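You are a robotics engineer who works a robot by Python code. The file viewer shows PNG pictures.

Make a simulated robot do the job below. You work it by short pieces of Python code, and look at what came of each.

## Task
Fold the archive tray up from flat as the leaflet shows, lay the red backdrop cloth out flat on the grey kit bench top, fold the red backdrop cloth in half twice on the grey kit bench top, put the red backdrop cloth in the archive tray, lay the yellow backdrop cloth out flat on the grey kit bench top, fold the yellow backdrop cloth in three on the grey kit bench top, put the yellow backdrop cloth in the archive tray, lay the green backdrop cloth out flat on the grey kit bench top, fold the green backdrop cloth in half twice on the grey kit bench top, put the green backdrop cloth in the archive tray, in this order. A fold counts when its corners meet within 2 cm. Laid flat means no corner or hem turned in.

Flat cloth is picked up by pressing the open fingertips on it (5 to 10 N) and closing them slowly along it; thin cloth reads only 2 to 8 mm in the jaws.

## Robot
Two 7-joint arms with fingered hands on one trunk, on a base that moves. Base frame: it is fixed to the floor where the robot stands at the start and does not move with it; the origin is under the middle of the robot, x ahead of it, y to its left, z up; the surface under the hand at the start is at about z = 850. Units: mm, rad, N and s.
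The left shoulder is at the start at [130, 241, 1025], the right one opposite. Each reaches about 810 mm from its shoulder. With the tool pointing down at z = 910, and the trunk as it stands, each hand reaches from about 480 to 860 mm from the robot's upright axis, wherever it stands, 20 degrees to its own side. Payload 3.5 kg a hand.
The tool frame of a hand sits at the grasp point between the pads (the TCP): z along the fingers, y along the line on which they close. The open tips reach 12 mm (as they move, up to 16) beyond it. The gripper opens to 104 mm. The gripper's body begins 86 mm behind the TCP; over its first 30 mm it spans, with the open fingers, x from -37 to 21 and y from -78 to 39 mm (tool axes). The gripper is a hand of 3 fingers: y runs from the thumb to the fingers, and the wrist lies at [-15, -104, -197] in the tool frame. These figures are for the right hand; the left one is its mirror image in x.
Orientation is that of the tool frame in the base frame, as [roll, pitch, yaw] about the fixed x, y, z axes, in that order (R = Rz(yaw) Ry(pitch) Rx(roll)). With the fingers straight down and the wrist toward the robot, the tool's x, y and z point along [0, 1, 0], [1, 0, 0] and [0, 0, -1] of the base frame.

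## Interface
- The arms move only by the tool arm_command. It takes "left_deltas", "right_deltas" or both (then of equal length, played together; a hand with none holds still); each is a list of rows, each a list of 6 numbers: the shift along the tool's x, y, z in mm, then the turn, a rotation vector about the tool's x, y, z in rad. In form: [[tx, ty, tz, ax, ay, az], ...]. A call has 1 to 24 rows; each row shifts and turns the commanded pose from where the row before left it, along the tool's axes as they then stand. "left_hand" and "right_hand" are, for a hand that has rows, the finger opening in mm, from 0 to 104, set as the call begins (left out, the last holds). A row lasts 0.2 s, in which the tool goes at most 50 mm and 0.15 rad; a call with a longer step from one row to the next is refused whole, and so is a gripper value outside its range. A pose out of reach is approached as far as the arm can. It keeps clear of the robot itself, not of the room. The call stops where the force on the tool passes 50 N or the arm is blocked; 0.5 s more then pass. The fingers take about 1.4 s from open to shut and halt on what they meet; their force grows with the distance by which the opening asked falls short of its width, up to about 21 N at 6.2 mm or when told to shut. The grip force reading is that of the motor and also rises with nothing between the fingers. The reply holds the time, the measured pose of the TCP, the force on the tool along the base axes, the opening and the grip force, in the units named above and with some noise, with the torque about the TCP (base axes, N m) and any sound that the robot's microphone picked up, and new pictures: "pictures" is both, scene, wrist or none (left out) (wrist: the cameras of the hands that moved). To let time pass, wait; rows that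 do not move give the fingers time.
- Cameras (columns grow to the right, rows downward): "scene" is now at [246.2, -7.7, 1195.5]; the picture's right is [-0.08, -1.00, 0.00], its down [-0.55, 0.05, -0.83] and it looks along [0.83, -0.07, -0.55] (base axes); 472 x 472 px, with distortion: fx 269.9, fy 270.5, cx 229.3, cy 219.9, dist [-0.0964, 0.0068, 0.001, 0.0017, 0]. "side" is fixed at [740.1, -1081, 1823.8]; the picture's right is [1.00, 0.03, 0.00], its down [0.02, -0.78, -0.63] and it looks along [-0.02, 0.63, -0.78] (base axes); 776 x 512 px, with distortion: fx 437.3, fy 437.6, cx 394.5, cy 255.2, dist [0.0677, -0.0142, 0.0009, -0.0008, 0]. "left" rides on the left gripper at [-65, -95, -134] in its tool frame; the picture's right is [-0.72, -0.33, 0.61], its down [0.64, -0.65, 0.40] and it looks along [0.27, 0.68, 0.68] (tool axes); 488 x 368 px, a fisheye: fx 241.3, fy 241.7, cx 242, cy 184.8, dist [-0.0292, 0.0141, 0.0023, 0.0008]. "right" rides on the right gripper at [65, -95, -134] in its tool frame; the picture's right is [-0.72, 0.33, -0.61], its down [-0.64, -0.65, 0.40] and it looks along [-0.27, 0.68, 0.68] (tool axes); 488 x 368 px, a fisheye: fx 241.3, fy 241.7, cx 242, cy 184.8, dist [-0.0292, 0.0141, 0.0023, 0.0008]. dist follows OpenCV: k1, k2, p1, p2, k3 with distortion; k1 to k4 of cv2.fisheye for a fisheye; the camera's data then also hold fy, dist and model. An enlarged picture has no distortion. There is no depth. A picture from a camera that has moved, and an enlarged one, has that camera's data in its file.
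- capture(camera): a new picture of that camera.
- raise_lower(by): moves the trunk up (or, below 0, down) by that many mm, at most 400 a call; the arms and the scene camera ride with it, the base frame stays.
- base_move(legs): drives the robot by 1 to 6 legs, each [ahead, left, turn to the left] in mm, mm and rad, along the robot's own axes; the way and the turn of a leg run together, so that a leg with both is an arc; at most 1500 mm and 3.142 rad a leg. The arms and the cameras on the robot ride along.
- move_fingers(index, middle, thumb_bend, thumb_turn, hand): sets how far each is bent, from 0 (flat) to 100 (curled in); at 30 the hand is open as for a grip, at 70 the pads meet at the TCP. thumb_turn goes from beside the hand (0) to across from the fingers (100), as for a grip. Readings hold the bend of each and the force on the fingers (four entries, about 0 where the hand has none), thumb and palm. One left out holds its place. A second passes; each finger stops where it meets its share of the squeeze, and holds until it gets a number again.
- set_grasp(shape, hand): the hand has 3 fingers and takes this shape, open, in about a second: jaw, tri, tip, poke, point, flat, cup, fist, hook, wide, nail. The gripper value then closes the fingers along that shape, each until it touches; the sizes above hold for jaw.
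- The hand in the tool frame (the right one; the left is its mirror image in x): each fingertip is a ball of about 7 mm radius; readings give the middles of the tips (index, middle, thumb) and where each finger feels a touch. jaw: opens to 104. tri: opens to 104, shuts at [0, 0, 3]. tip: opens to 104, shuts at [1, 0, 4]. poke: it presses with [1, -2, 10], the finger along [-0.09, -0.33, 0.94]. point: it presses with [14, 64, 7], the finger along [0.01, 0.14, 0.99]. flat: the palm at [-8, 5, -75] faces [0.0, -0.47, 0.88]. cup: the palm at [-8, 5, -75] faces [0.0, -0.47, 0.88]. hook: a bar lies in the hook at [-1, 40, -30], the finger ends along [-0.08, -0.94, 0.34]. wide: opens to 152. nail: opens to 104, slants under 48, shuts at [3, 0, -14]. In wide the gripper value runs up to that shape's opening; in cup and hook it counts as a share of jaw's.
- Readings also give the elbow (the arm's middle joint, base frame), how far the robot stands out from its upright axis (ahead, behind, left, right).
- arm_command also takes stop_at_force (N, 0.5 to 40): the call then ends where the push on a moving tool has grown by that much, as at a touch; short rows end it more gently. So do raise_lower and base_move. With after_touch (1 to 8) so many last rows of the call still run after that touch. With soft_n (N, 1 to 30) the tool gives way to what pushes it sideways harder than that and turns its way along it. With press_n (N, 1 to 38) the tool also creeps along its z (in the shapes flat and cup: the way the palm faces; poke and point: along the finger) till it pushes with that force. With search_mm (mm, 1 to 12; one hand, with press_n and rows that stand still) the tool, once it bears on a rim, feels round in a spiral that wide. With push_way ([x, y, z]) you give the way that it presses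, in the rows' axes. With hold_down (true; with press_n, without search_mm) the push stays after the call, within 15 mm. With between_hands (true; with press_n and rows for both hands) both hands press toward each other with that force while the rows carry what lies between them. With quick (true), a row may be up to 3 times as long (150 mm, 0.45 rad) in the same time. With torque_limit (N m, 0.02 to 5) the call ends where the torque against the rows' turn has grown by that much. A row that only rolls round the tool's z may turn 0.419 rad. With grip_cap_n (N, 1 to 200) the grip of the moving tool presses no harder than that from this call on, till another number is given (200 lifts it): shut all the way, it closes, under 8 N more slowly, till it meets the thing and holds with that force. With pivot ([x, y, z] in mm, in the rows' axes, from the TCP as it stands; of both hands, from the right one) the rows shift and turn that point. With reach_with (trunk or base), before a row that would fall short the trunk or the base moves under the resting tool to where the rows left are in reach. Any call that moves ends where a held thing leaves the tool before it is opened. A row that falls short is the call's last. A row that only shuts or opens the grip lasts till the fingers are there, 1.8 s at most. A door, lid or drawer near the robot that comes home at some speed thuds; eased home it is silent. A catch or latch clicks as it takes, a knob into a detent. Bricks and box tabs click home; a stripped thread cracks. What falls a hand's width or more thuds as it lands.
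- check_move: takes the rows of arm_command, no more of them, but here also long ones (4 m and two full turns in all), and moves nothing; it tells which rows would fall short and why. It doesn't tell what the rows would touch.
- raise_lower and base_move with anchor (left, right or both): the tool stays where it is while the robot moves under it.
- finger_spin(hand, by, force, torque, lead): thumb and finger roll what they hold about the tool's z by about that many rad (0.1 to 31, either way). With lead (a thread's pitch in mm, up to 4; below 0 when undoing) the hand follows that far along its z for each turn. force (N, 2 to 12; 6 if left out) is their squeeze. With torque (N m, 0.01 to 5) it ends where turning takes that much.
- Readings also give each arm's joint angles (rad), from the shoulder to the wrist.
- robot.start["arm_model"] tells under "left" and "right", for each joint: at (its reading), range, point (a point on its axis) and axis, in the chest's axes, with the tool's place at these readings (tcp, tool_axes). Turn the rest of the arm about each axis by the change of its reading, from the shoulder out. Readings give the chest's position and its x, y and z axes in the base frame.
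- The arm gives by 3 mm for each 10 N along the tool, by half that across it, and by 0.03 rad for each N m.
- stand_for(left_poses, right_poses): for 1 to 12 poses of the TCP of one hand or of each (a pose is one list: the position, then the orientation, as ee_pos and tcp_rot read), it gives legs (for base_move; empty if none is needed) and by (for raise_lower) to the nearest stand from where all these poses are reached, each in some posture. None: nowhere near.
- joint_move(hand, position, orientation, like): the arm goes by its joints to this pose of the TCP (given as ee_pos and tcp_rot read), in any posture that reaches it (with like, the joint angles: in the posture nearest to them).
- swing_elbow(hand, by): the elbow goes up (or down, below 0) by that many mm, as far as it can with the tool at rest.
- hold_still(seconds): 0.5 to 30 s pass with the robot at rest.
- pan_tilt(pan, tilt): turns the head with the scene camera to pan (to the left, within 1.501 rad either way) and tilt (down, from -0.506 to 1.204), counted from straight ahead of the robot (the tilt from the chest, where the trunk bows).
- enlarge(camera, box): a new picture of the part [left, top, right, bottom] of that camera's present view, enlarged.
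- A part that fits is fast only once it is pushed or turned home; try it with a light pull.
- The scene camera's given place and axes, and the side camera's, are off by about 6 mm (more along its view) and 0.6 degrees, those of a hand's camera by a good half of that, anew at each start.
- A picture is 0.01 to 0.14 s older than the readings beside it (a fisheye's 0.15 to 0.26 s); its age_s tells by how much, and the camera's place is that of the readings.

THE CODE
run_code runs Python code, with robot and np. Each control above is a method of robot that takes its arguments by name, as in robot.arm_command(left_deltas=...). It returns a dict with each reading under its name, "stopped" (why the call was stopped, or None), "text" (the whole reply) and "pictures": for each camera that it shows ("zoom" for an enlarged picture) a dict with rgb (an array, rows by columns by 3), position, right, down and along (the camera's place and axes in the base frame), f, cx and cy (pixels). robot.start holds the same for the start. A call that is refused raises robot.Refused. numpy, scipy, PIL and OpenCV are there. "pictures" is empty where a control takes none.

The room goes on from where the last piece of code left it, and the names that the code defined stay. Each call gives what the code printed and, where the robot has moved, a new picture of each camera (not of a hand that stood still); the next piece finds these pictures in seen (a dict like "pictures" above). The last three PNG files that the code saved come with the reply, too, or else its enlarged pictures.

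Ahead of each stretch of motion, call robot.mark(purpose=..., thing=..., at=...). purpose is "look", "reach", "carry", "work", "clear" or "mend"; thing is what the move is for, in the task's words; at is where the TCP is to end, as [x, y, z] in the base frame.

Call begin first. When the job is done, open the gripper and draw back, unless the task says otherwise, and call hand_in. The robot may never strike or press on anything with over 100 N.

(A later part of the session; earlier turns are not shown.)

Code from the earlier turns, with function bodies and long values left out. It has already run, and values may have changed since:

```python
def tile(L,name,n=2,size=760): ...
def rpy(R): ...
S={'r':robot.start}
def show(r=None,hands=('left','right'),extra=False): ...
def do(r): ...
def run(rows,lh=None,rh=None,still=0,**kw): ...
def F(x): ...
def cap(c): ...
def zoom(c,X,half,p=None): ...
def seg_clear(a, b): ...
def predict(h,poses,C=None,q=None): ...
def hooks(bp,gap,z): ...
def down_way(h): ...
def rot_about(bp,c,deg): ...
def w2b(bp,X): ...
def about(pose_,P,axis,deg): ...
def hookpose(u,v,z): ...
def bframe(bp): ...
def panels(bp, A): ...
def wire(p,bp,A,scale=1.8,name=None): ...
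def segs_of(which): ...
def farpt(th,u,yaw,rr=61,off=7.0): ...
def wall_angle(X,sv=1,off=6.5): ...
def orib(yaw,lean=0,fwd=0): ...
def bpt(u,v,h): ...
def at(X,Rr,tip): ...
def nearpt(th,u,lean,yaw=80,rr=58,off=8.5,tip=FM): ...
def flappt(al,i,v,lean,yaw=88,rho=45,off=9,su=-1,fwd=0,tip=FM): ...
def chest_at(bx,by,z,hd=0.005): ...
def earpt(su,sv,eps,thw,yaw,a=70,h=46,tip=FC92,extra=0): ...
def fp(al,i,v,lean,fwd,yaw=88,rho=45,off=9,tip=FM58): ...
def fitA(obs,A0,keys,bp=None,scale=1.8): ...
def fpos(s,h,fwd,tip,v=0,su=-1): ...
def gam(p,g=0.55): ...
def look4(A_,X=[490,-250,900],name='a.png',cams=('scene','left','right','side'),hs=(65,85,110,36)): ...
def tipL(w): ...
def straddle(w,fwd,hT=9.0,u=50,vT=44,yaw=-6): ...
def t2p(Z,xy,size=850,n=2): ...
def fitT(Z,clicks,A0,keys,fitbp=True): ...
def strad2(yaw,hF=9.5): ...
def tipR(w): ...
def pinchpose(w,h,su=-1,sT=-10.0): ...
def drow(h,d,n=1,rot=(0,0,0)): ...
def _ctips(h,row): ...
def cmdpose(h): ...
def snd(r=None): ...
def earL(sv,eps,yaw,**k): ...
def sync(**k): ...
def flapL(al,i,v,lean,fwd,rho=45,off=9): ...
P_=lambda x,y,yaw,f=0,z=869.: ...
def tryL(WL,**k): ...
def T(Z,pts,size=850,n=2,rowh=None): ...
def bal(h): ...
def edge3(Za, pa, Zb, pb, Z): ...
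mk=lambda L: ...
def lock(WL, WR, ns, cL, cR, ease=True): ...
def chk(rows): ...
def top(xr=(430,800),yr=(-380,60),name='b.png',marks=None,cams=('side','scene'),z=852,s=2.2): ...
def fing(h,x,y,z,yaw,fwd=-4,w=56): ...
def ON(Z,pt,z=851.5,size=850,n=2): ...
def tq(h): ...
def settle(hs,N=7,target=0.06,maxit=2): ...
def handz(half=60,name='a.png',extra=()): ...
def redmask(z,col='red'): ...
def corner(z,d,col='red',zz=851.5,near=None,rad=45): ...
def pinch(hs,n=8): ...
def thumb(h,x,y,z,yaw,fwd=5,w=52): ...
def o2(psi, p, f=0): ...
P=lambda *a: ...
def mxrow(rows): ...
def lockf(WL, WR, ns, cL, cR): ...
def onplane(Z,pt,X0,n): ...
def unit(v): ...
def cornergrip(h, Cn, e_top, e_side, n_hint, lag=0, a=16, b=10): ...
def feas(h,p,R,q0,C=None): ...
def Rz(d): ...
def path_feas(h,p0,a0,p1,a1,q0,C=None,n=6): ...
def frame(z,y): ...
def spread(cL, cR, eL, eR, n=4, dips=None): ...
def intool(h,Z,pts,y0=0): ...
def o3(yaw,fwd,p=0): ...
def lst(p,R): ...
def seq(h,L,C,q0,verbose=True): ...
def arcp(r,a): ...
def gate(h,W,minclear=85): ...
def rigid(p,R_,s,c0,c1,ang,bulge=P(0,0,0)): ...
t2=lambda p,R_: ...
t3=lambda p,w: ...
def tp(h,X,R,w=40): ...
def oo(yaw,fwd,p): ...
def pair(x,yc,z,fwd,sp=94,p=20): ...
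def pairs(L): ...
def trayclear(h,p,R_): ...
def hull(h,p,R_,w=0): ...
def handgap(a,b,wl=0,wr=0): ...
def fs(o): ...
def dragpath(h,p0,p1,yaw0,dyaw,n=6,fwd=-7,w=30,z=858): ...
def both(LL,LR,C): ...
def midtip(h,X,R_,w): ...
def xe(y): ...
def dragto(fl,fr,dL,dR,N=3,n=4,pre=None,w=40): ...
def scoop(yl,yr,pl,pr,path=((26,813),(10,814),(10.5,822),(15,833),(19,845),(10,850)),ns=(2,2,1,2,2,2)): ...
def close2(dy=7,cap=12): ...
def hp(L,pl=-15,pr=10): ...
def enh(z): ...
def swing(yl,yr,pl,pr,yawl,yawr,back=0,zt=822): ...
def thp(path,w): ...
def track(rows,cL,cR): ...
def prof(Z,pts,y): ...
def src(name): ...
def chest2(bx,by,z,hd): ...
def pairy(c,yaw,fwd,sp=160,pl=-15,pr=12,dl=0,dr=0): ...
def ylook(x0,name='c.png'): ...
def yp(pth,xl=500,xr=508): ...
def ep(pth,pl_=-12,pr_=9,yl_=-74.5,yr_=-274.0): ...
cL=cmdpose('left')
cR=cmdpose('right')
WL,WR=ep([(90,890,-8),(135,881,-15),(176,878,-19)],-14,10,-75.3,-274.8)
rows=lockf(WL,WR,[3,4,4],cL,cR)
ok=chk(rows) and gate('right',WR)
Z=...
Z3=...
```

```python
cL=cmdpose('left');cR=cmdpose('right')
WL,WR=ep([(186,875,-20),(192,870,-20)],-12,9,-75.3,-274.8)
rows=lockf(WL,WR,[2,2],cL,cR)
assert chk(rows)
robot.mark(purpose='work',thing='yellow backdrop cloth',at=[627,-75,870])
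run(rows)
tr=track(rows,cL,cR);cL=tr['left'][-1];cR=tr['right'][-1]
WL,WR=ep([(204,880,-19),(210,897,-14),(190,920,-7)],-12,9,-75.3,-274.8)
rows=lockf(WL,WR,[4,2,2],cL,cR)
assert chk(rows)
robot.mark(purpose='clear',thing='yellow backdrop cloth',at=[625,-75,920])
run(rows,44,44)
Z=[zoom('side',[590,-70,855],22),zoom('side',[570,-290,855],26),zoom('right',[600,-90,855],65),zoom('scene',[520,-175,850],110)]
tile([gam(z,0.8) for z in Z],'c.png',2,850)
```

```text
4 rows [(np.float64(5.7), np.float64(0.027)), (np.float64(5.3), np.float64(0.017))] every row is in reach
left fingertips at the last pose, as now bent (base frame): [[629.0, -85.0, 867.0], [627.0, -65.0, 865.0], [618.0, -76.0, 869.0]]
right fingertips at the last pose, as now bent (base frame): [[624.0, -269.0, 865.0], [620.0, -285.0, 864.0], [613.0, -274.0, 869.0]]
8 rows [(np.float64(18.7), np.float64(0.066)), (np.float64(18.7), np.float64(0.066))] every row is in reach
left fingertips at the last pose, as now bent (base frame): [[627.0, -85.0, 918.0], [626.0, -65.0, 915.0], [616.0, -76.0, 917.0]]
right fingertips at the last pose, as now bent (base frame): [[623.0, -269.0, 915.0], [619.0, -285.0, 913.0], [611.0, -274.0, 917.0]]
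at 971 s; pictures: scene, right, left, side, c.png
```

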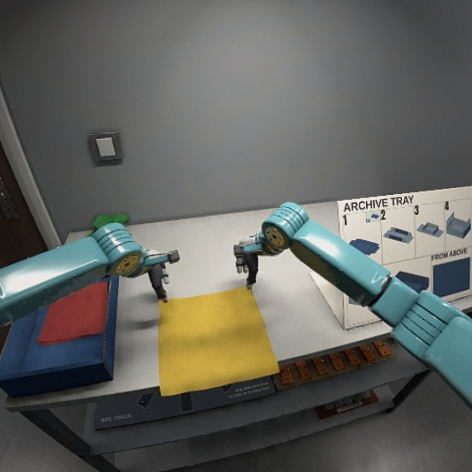

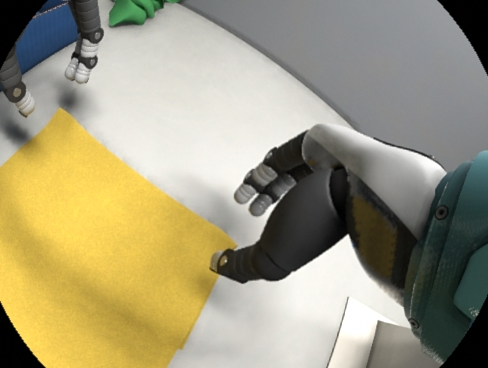

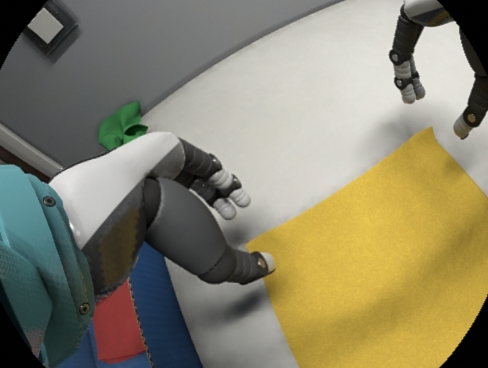

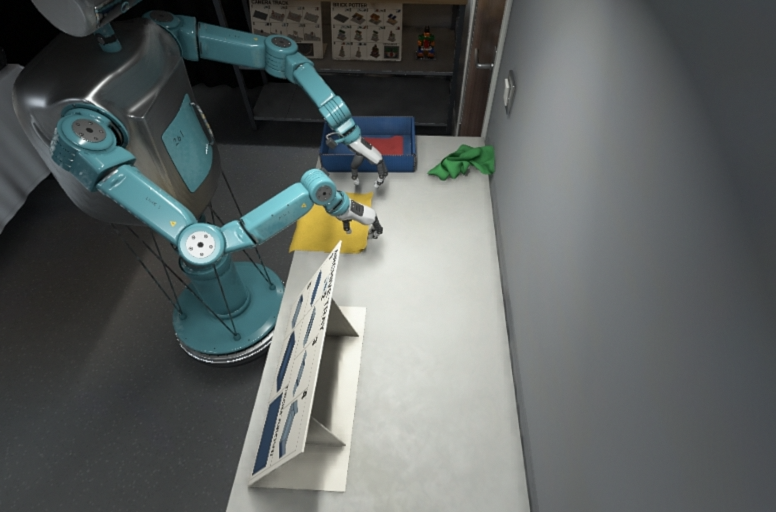

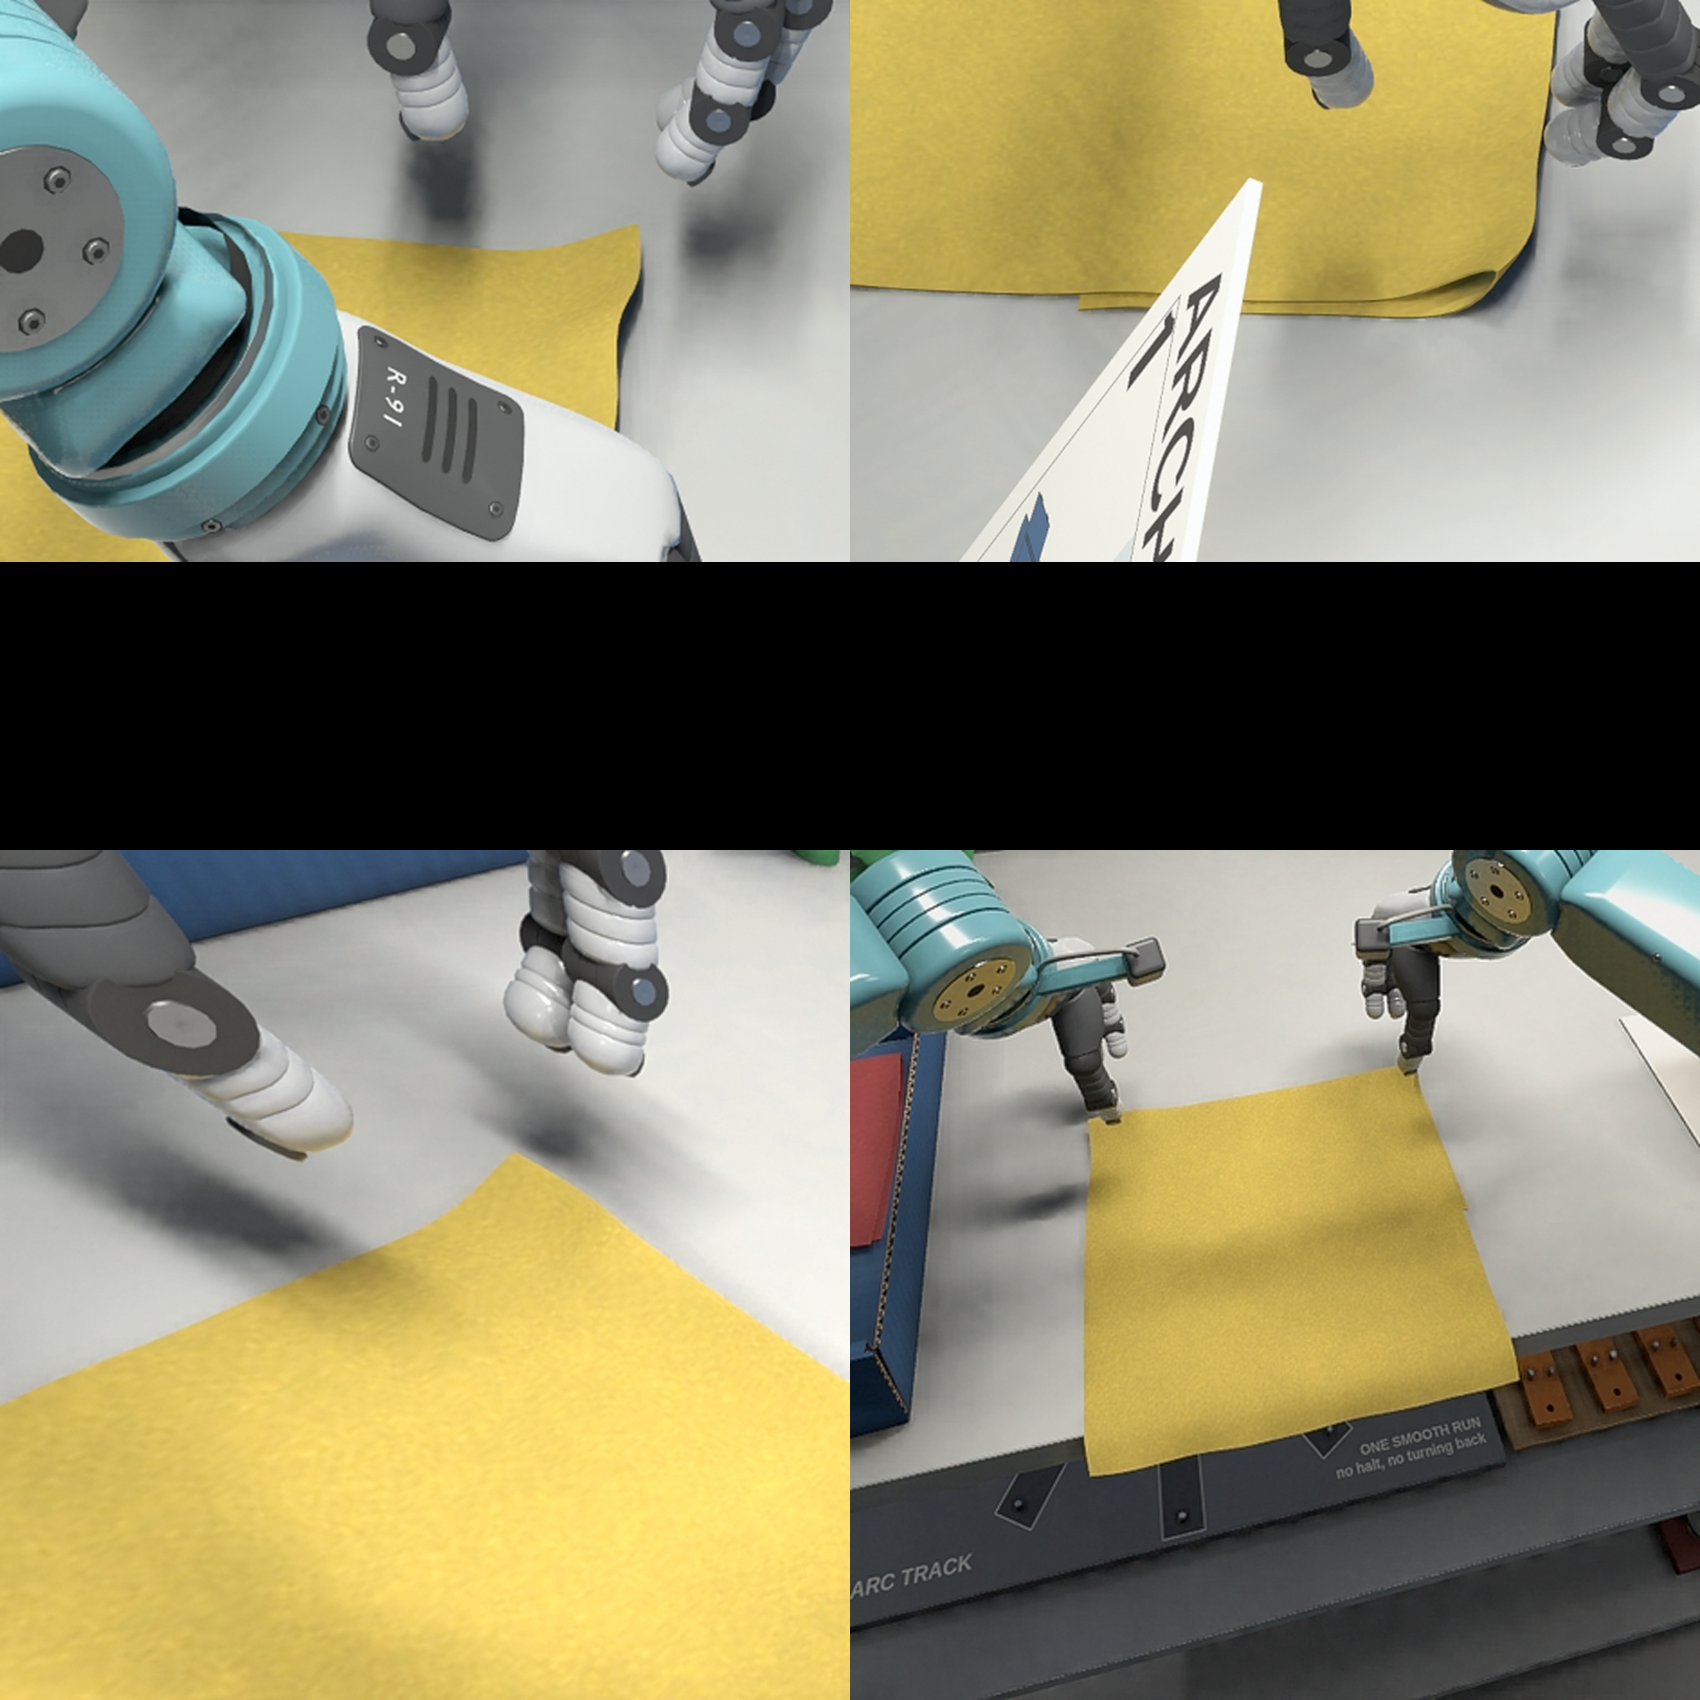

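```python
a=T(Z,[(638,225),(515,1153),(1090,1119)]);ON(Z,(1080,310),850.5);print(onplane(Z,(1497,272),[0,-296,0],[0,1,0]).round(1))
yl,yr,pl,pr=-69,-278,-15,10
cL=cmdpose('left');cR=cmdpose('right');W={}
for h,y,p_ in (('left',yl,pl),('right',yr,pr)):
    e=xe(y)
    W[h]=[tp(h,[e+60,y,912],o3(0,4,p_)),tp(h,[e-30,y,896],o3(0,20,p_)),tp(h,[e-62,y,860],o3(0,40,p_)),tp(h,[e-54,y,820],o3(0,59,p_))]
rows=lockf(W['left'],W['right'],[3,3,3,3],cL,cR)
ok=chk(rows) and gate('right',W['right']);print(ok)
if ok:
    robot.mark(purpose='reach',thing='yellow backdrop cloth',at=[float(v) for v in W['left'][-1][0]])
    run(rows,40,40)
    Z=[zoom('side',[430,-70,845],22),zoom('side',[425,-290,845],22),zoom('right',[425,-75,840],40),zoom('left',[420,-275,840],40)]
    tile([gam(z,0.7) for z in Z],'c.png',2,850)
    ZZ=top((380,680),(-330,-20),s=2.6)
```

```text
[641.  -54.9 862.6] [0.2 1.  0.8] [[639.6, -42.5], [647.8, -44.6], [649.8, -53.7]]
[ 516.6 -297.5  850.5]
[ 628.2 -296.   868.1]
12 rows [(np.float64(35.4), np.float64(0.12)), (np.float64(35.3), np.float64(0.12))] every row is in reach
left fingertips at the last pose, as now bent (base frame): [[410.0, -76.0, 869.0], [414.0, -59.0, 866.0], [380.0, -69.0, 817.0]]
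right fingertips at the last pose, as now bent (base frame): [[405.0, -272.0, 868.0], [407.0, -289.0, 866.0], [374.0, -278.0, 817.0]]
right [(0.0, 0.0, 0.46, 4.0, 185.0), (0.0, 0.0, 0.11, 4.0, 203.0), (0.0, 0.0, 0.26, 4.0, 209.0), (0.0, 0.0, 0.67, 4.0, 208.0)]
True
at 974 s; pictures: scene, right, left, side, c.png, b.png
```

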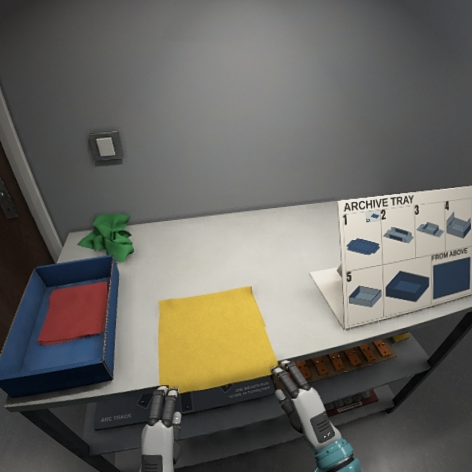

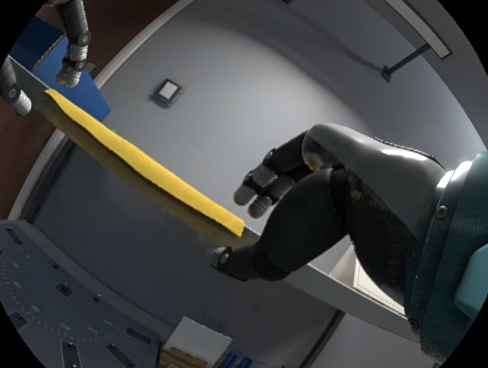

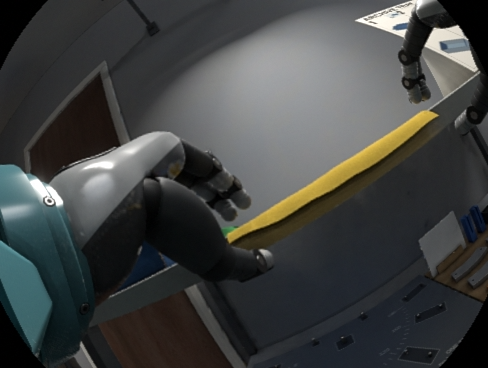

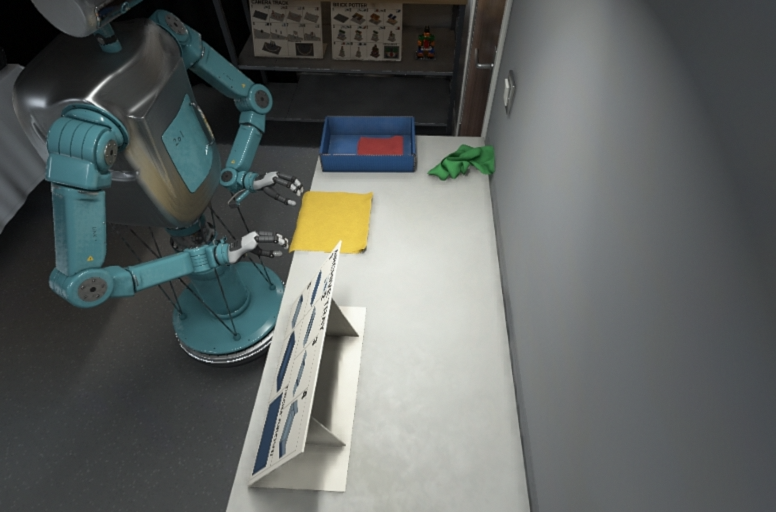

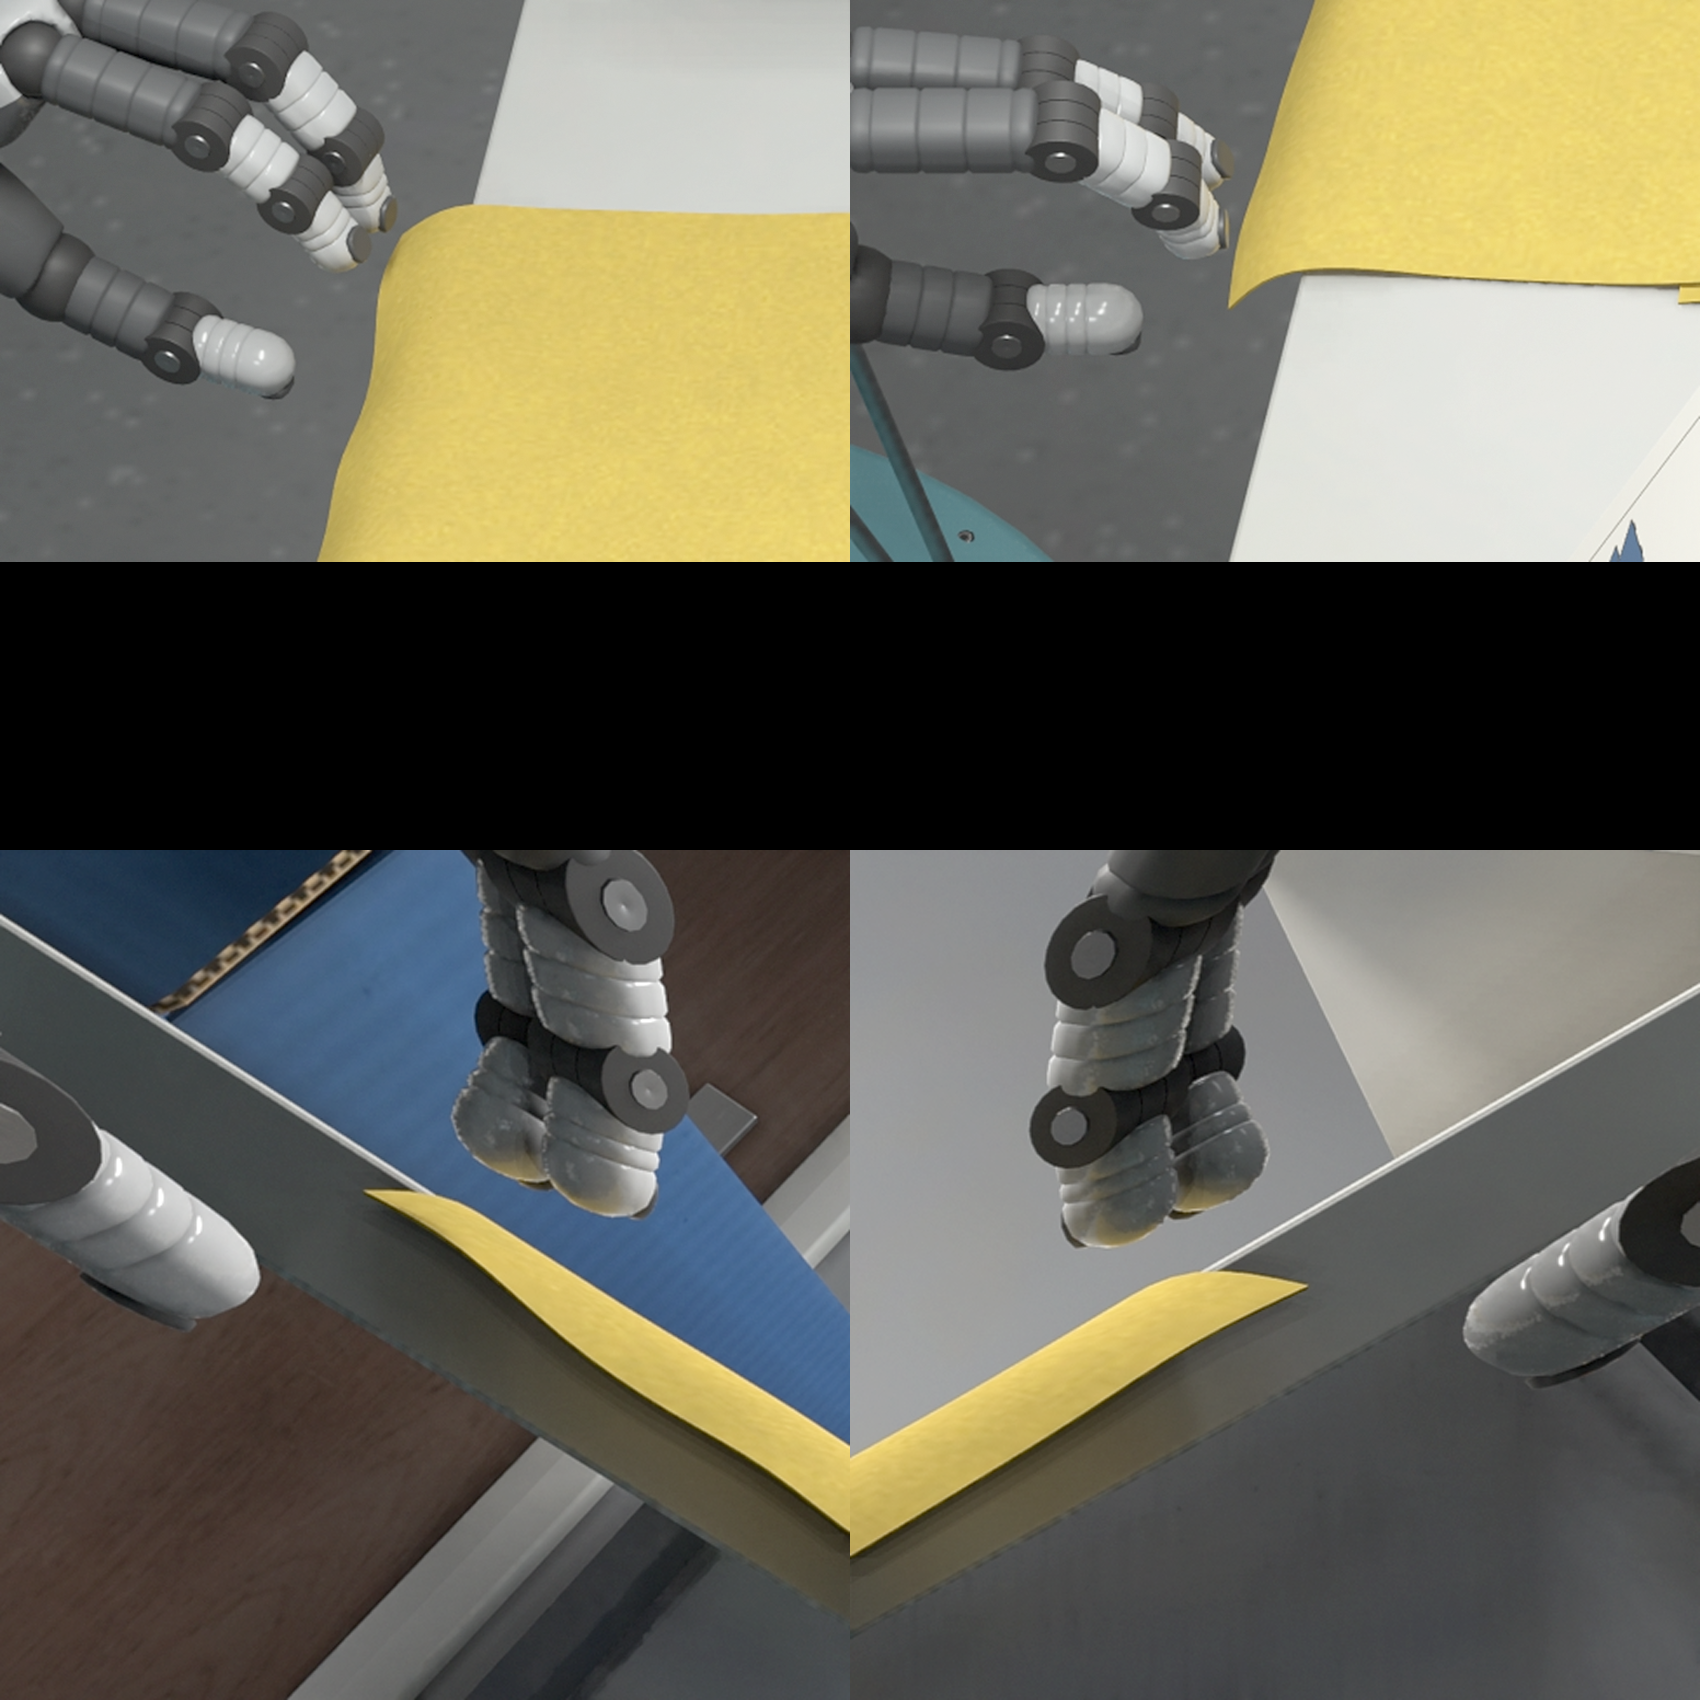

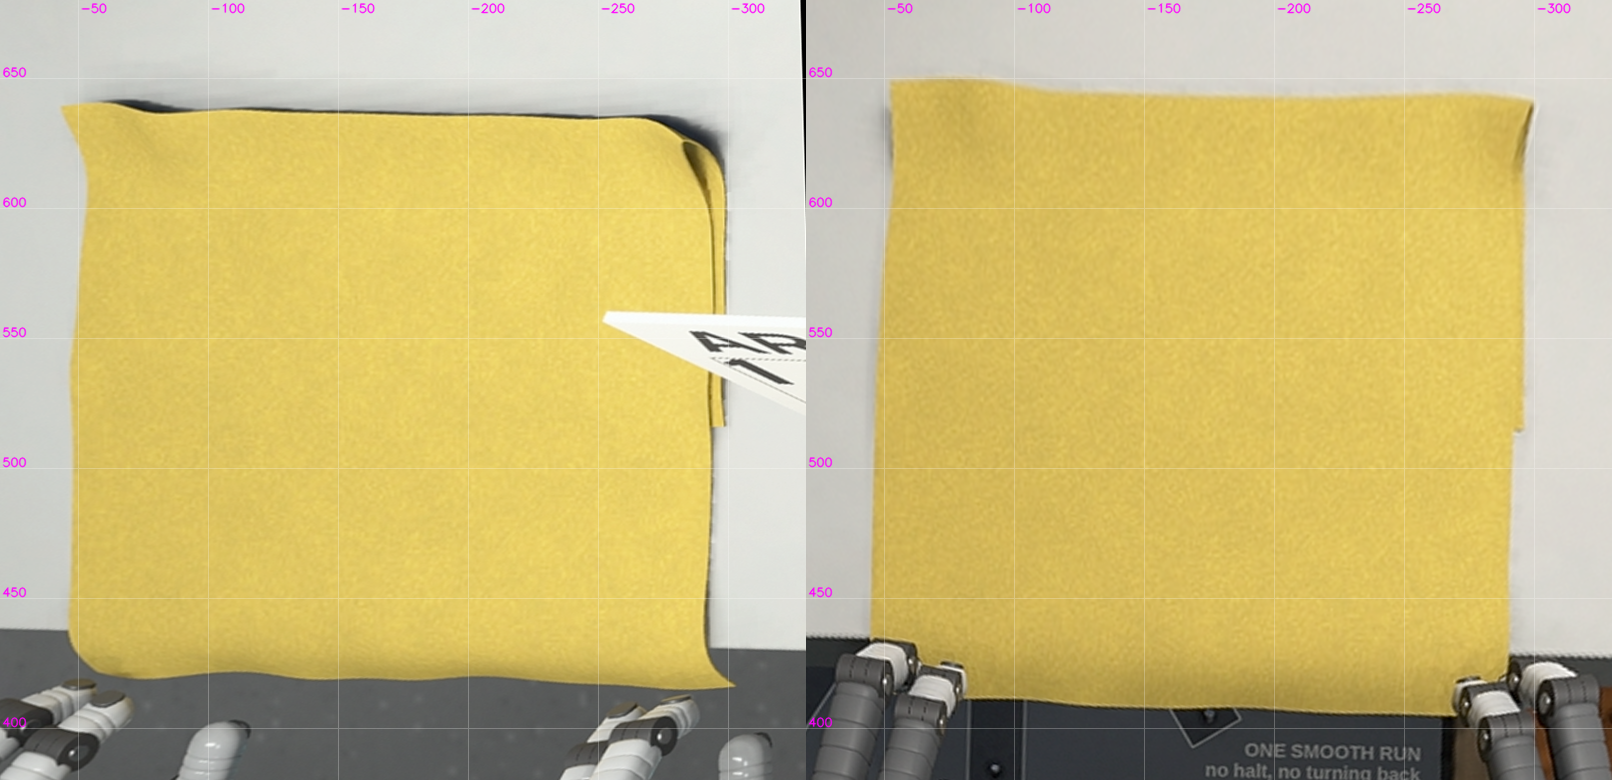

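```python
yl,yr=-64,-275
robot.mark(purpose='reach',thing='yellow backdrop cloth',at=[430,-64,874])
scoop(yl,yr,pl,pr,path=((26,823),(10.5,826),(10.5,834),(12,843),(13.5,849),(12.5,854.5)),ns=(2,2,1,1,1,1))
Z=[zoom('side',[430,-70,850],16),zoom('side',[425,-290,850],16),zoom('right',[425,-70,855],30),zoom('left',[420,-280,855],30)]
tile([gam(z,0.7) for z in Z],'c.png',2,850)
```

```text
8 rows [(np.float64(16.0), np.float64(0.0)), (np.float64(16.2), np.float64(0.0))] every row is in reach
left fingertips at the last pose, as now bent (base frame): [[450.0, -71.0, 901.0], [454.0, -54.0, 899.0], [422.0, -65.0, 854.0]]
right fingertips at the last pose, as now bent (base frame): [[445.0, -269.0, 901.0], [448.0, -286.0, 899.0], [417.0, -275.0, 854.0]]
t 977.6 stopped: None base [22.8, -101.7, 0.002]
  left [433.7 -62.6 879.4] z [ 0.8 -0.3 -0.5] y [0.5 0.  0.9] F [-0.3, -0.3, 0.1] w 39.6 g 0.0 ff [0.0, 0.0, 0.1, 0.1, 0.0, 0.0]
  right [ 430.2 -275.1  880. ] z [ 0.8  0.2 -0.5] y [0.5 0.  0.9] F [-0.8, -0.3, -0.2] w 40.9 g 0.0 ff [0.0, 0.1, 0.1, 0.1, 0.0, 0.0]
   left joints allow a turn about the tool's z of : [5.061, -2.269]
   right joints allow a turn about the tool's z of : [1.745, -4.712]
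   stops so far : 1, the hardest at 67 N
at 978 s; pictures: scene, right, left, side, c.png
```

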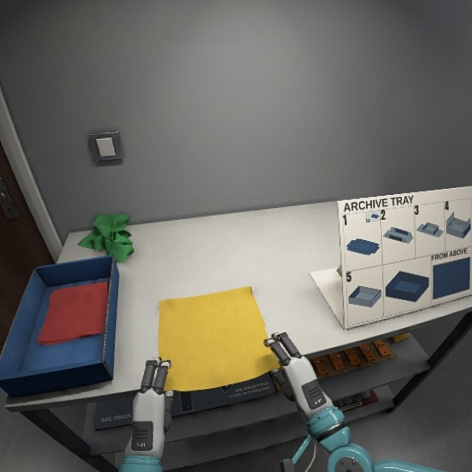

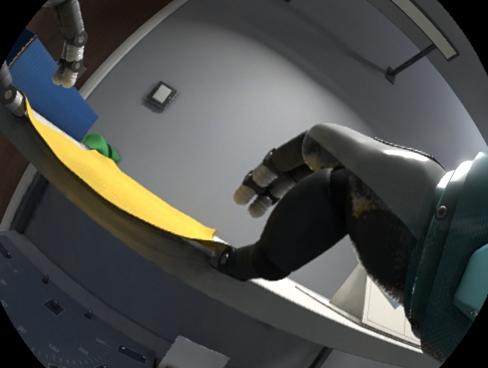

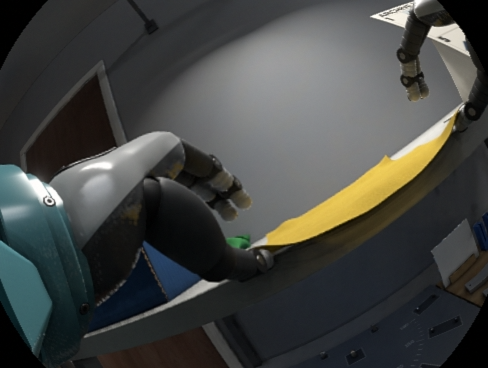

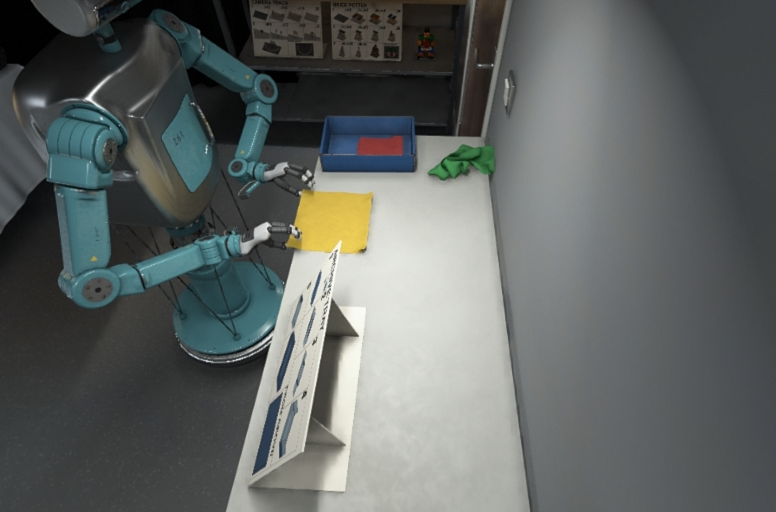

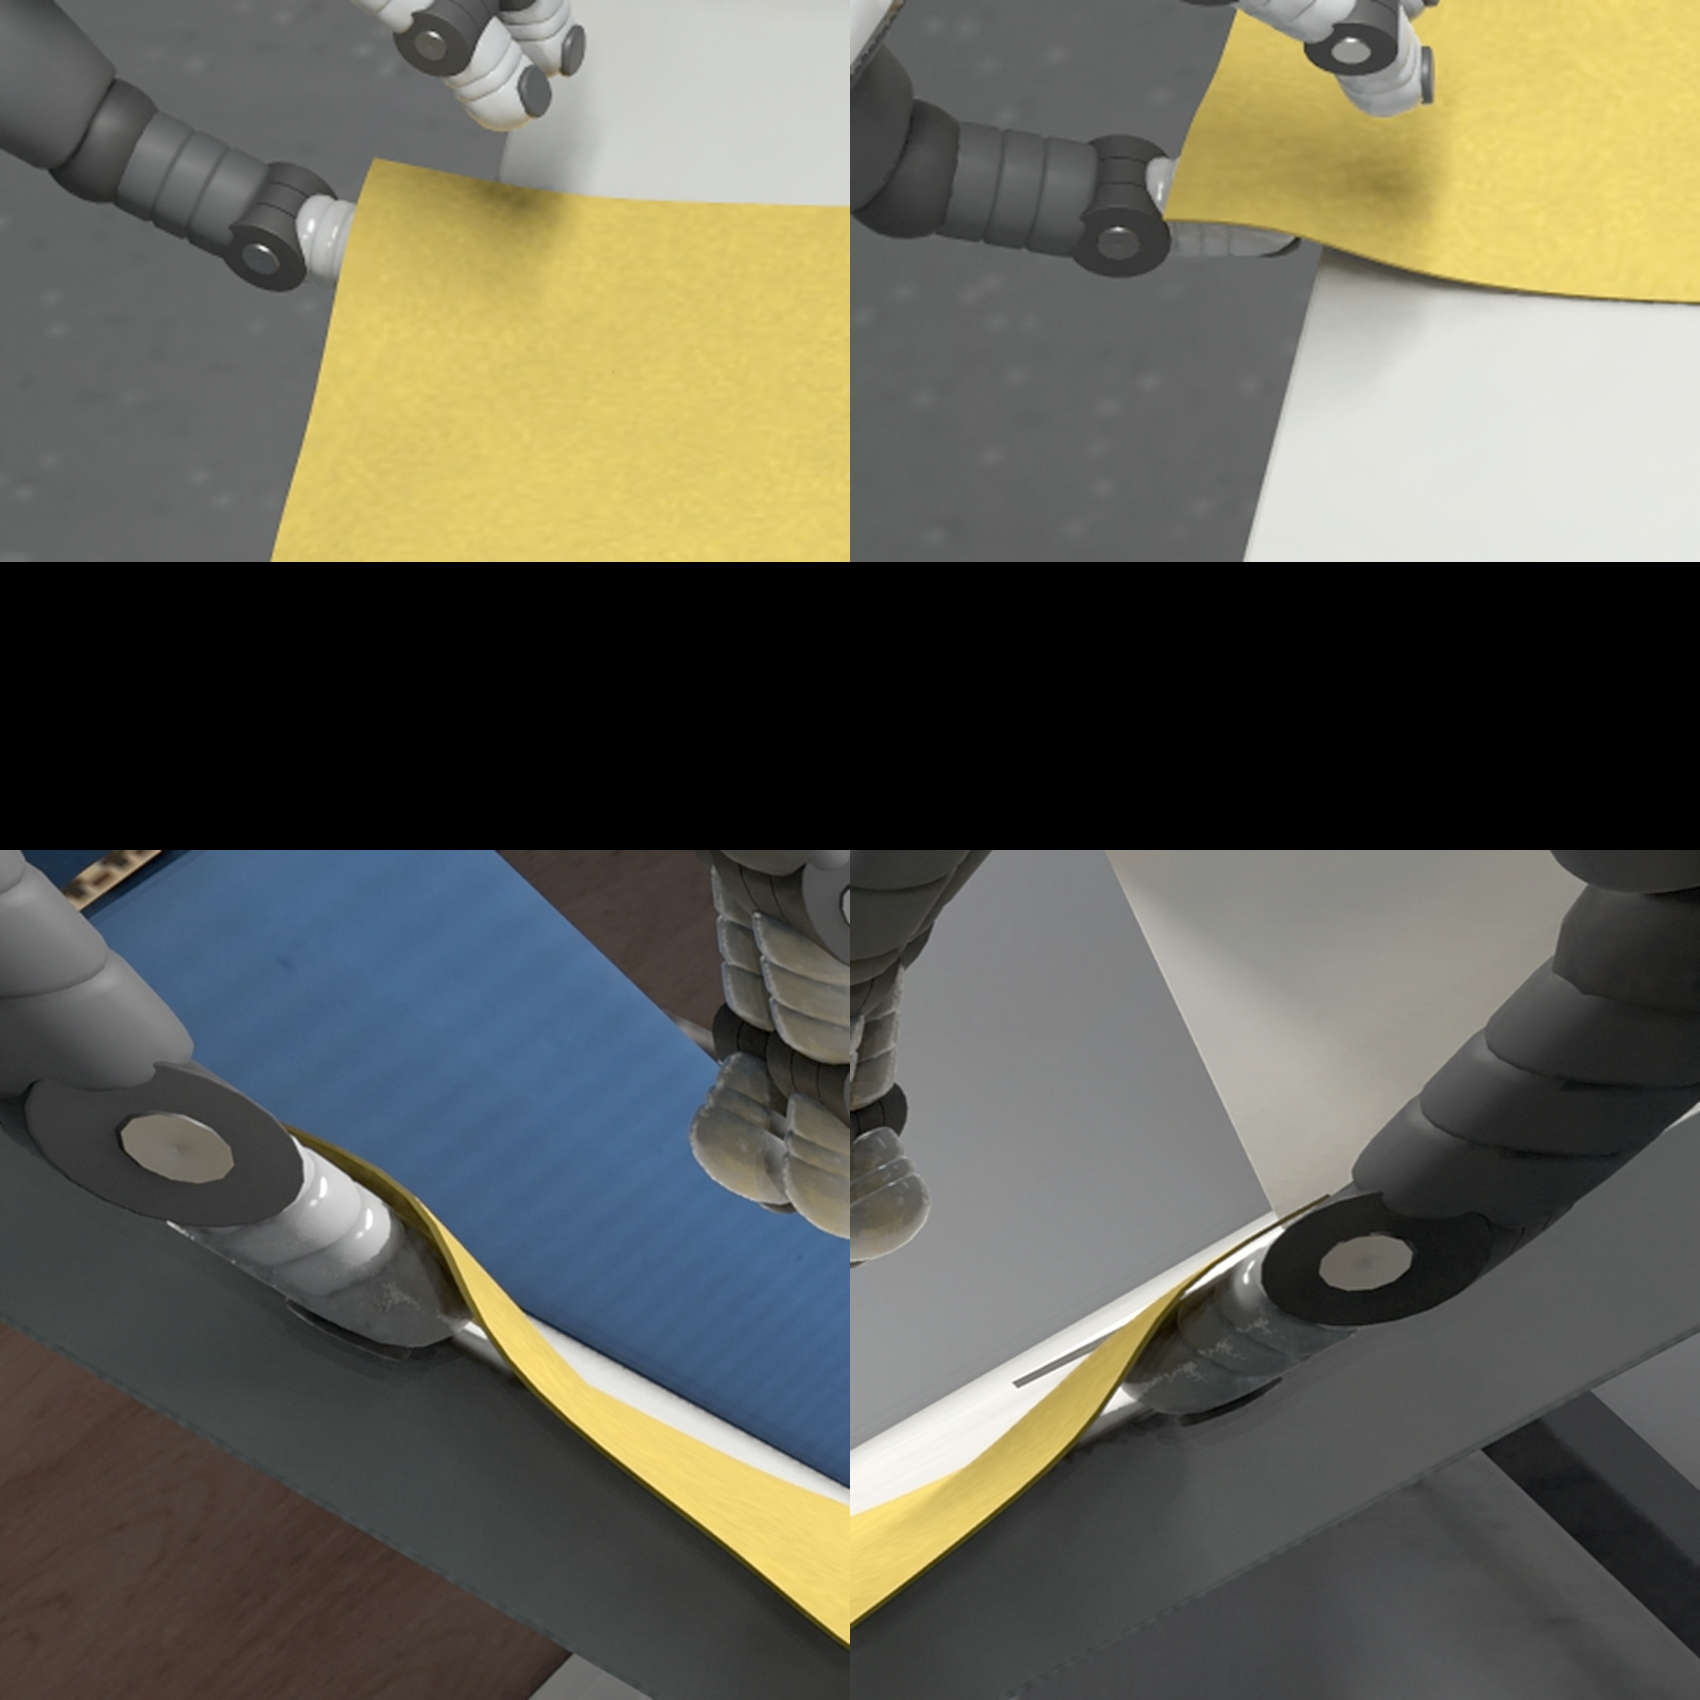

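```python
robot.mark(purpose='reach',thing='yellow backdrop cloth',at=[430,-64,874])
close2(dy=7,cap=11)
Z=[zoom('side',[430,-70,860],16),zoom('side',[425,-290,860],16),zoom('right',[425,-70,865],30),zoom('left',[420,-280,865],30)]
tile([gam(z,0.7) for z in Z],'c.png',2,850)
print(S['r']['left_fingertips'],S['r']['right_fingertips'])
```

```text
t 979.7 stopped: None base [22.8, -101.7, 0.002]
  left [429.7 -63.1 873.7] z [ 0.8 -0.3 -0.5] y [0.5 0.  0.9] F [0.1, -1.5, -0.3] w 0.2 g 11.2 ff [0.1, 0.1, 0.0, 0.0, 0.0, 0.0]
  right [ 425.8 -276.   873.4] z [ 0.8  0.2 -0.5] y [0.5 0.  0.9] F [0.7, 0.5, 0.0] w 0.0 g 10.9 ff [0.1, 0.0, 0.0, 0.0, 0.0, 0.1]
   left_mean force : [-0.12, -0.1, 0.15]
   right_mean force : [0.11, 0.06, 0.01]
   left joints allow a turn about the tool's z of : [5.061, -2.094]
   right joints allow a turn about the tool's z of : [1.745, -4.712]
   stops so far : 1, the hardest at 67 N
[[-5.7, 3.6, 4.4], [11.7, 0.5, 4.8], [0.7, -9.4, 3.7]] [[6.3, 2.9, 3.7], [-10.6, 2.8, 4.7], [1.3, -11.3, 4.2]]
at 981 s; pictures: scene, right, left, side, c.png
```

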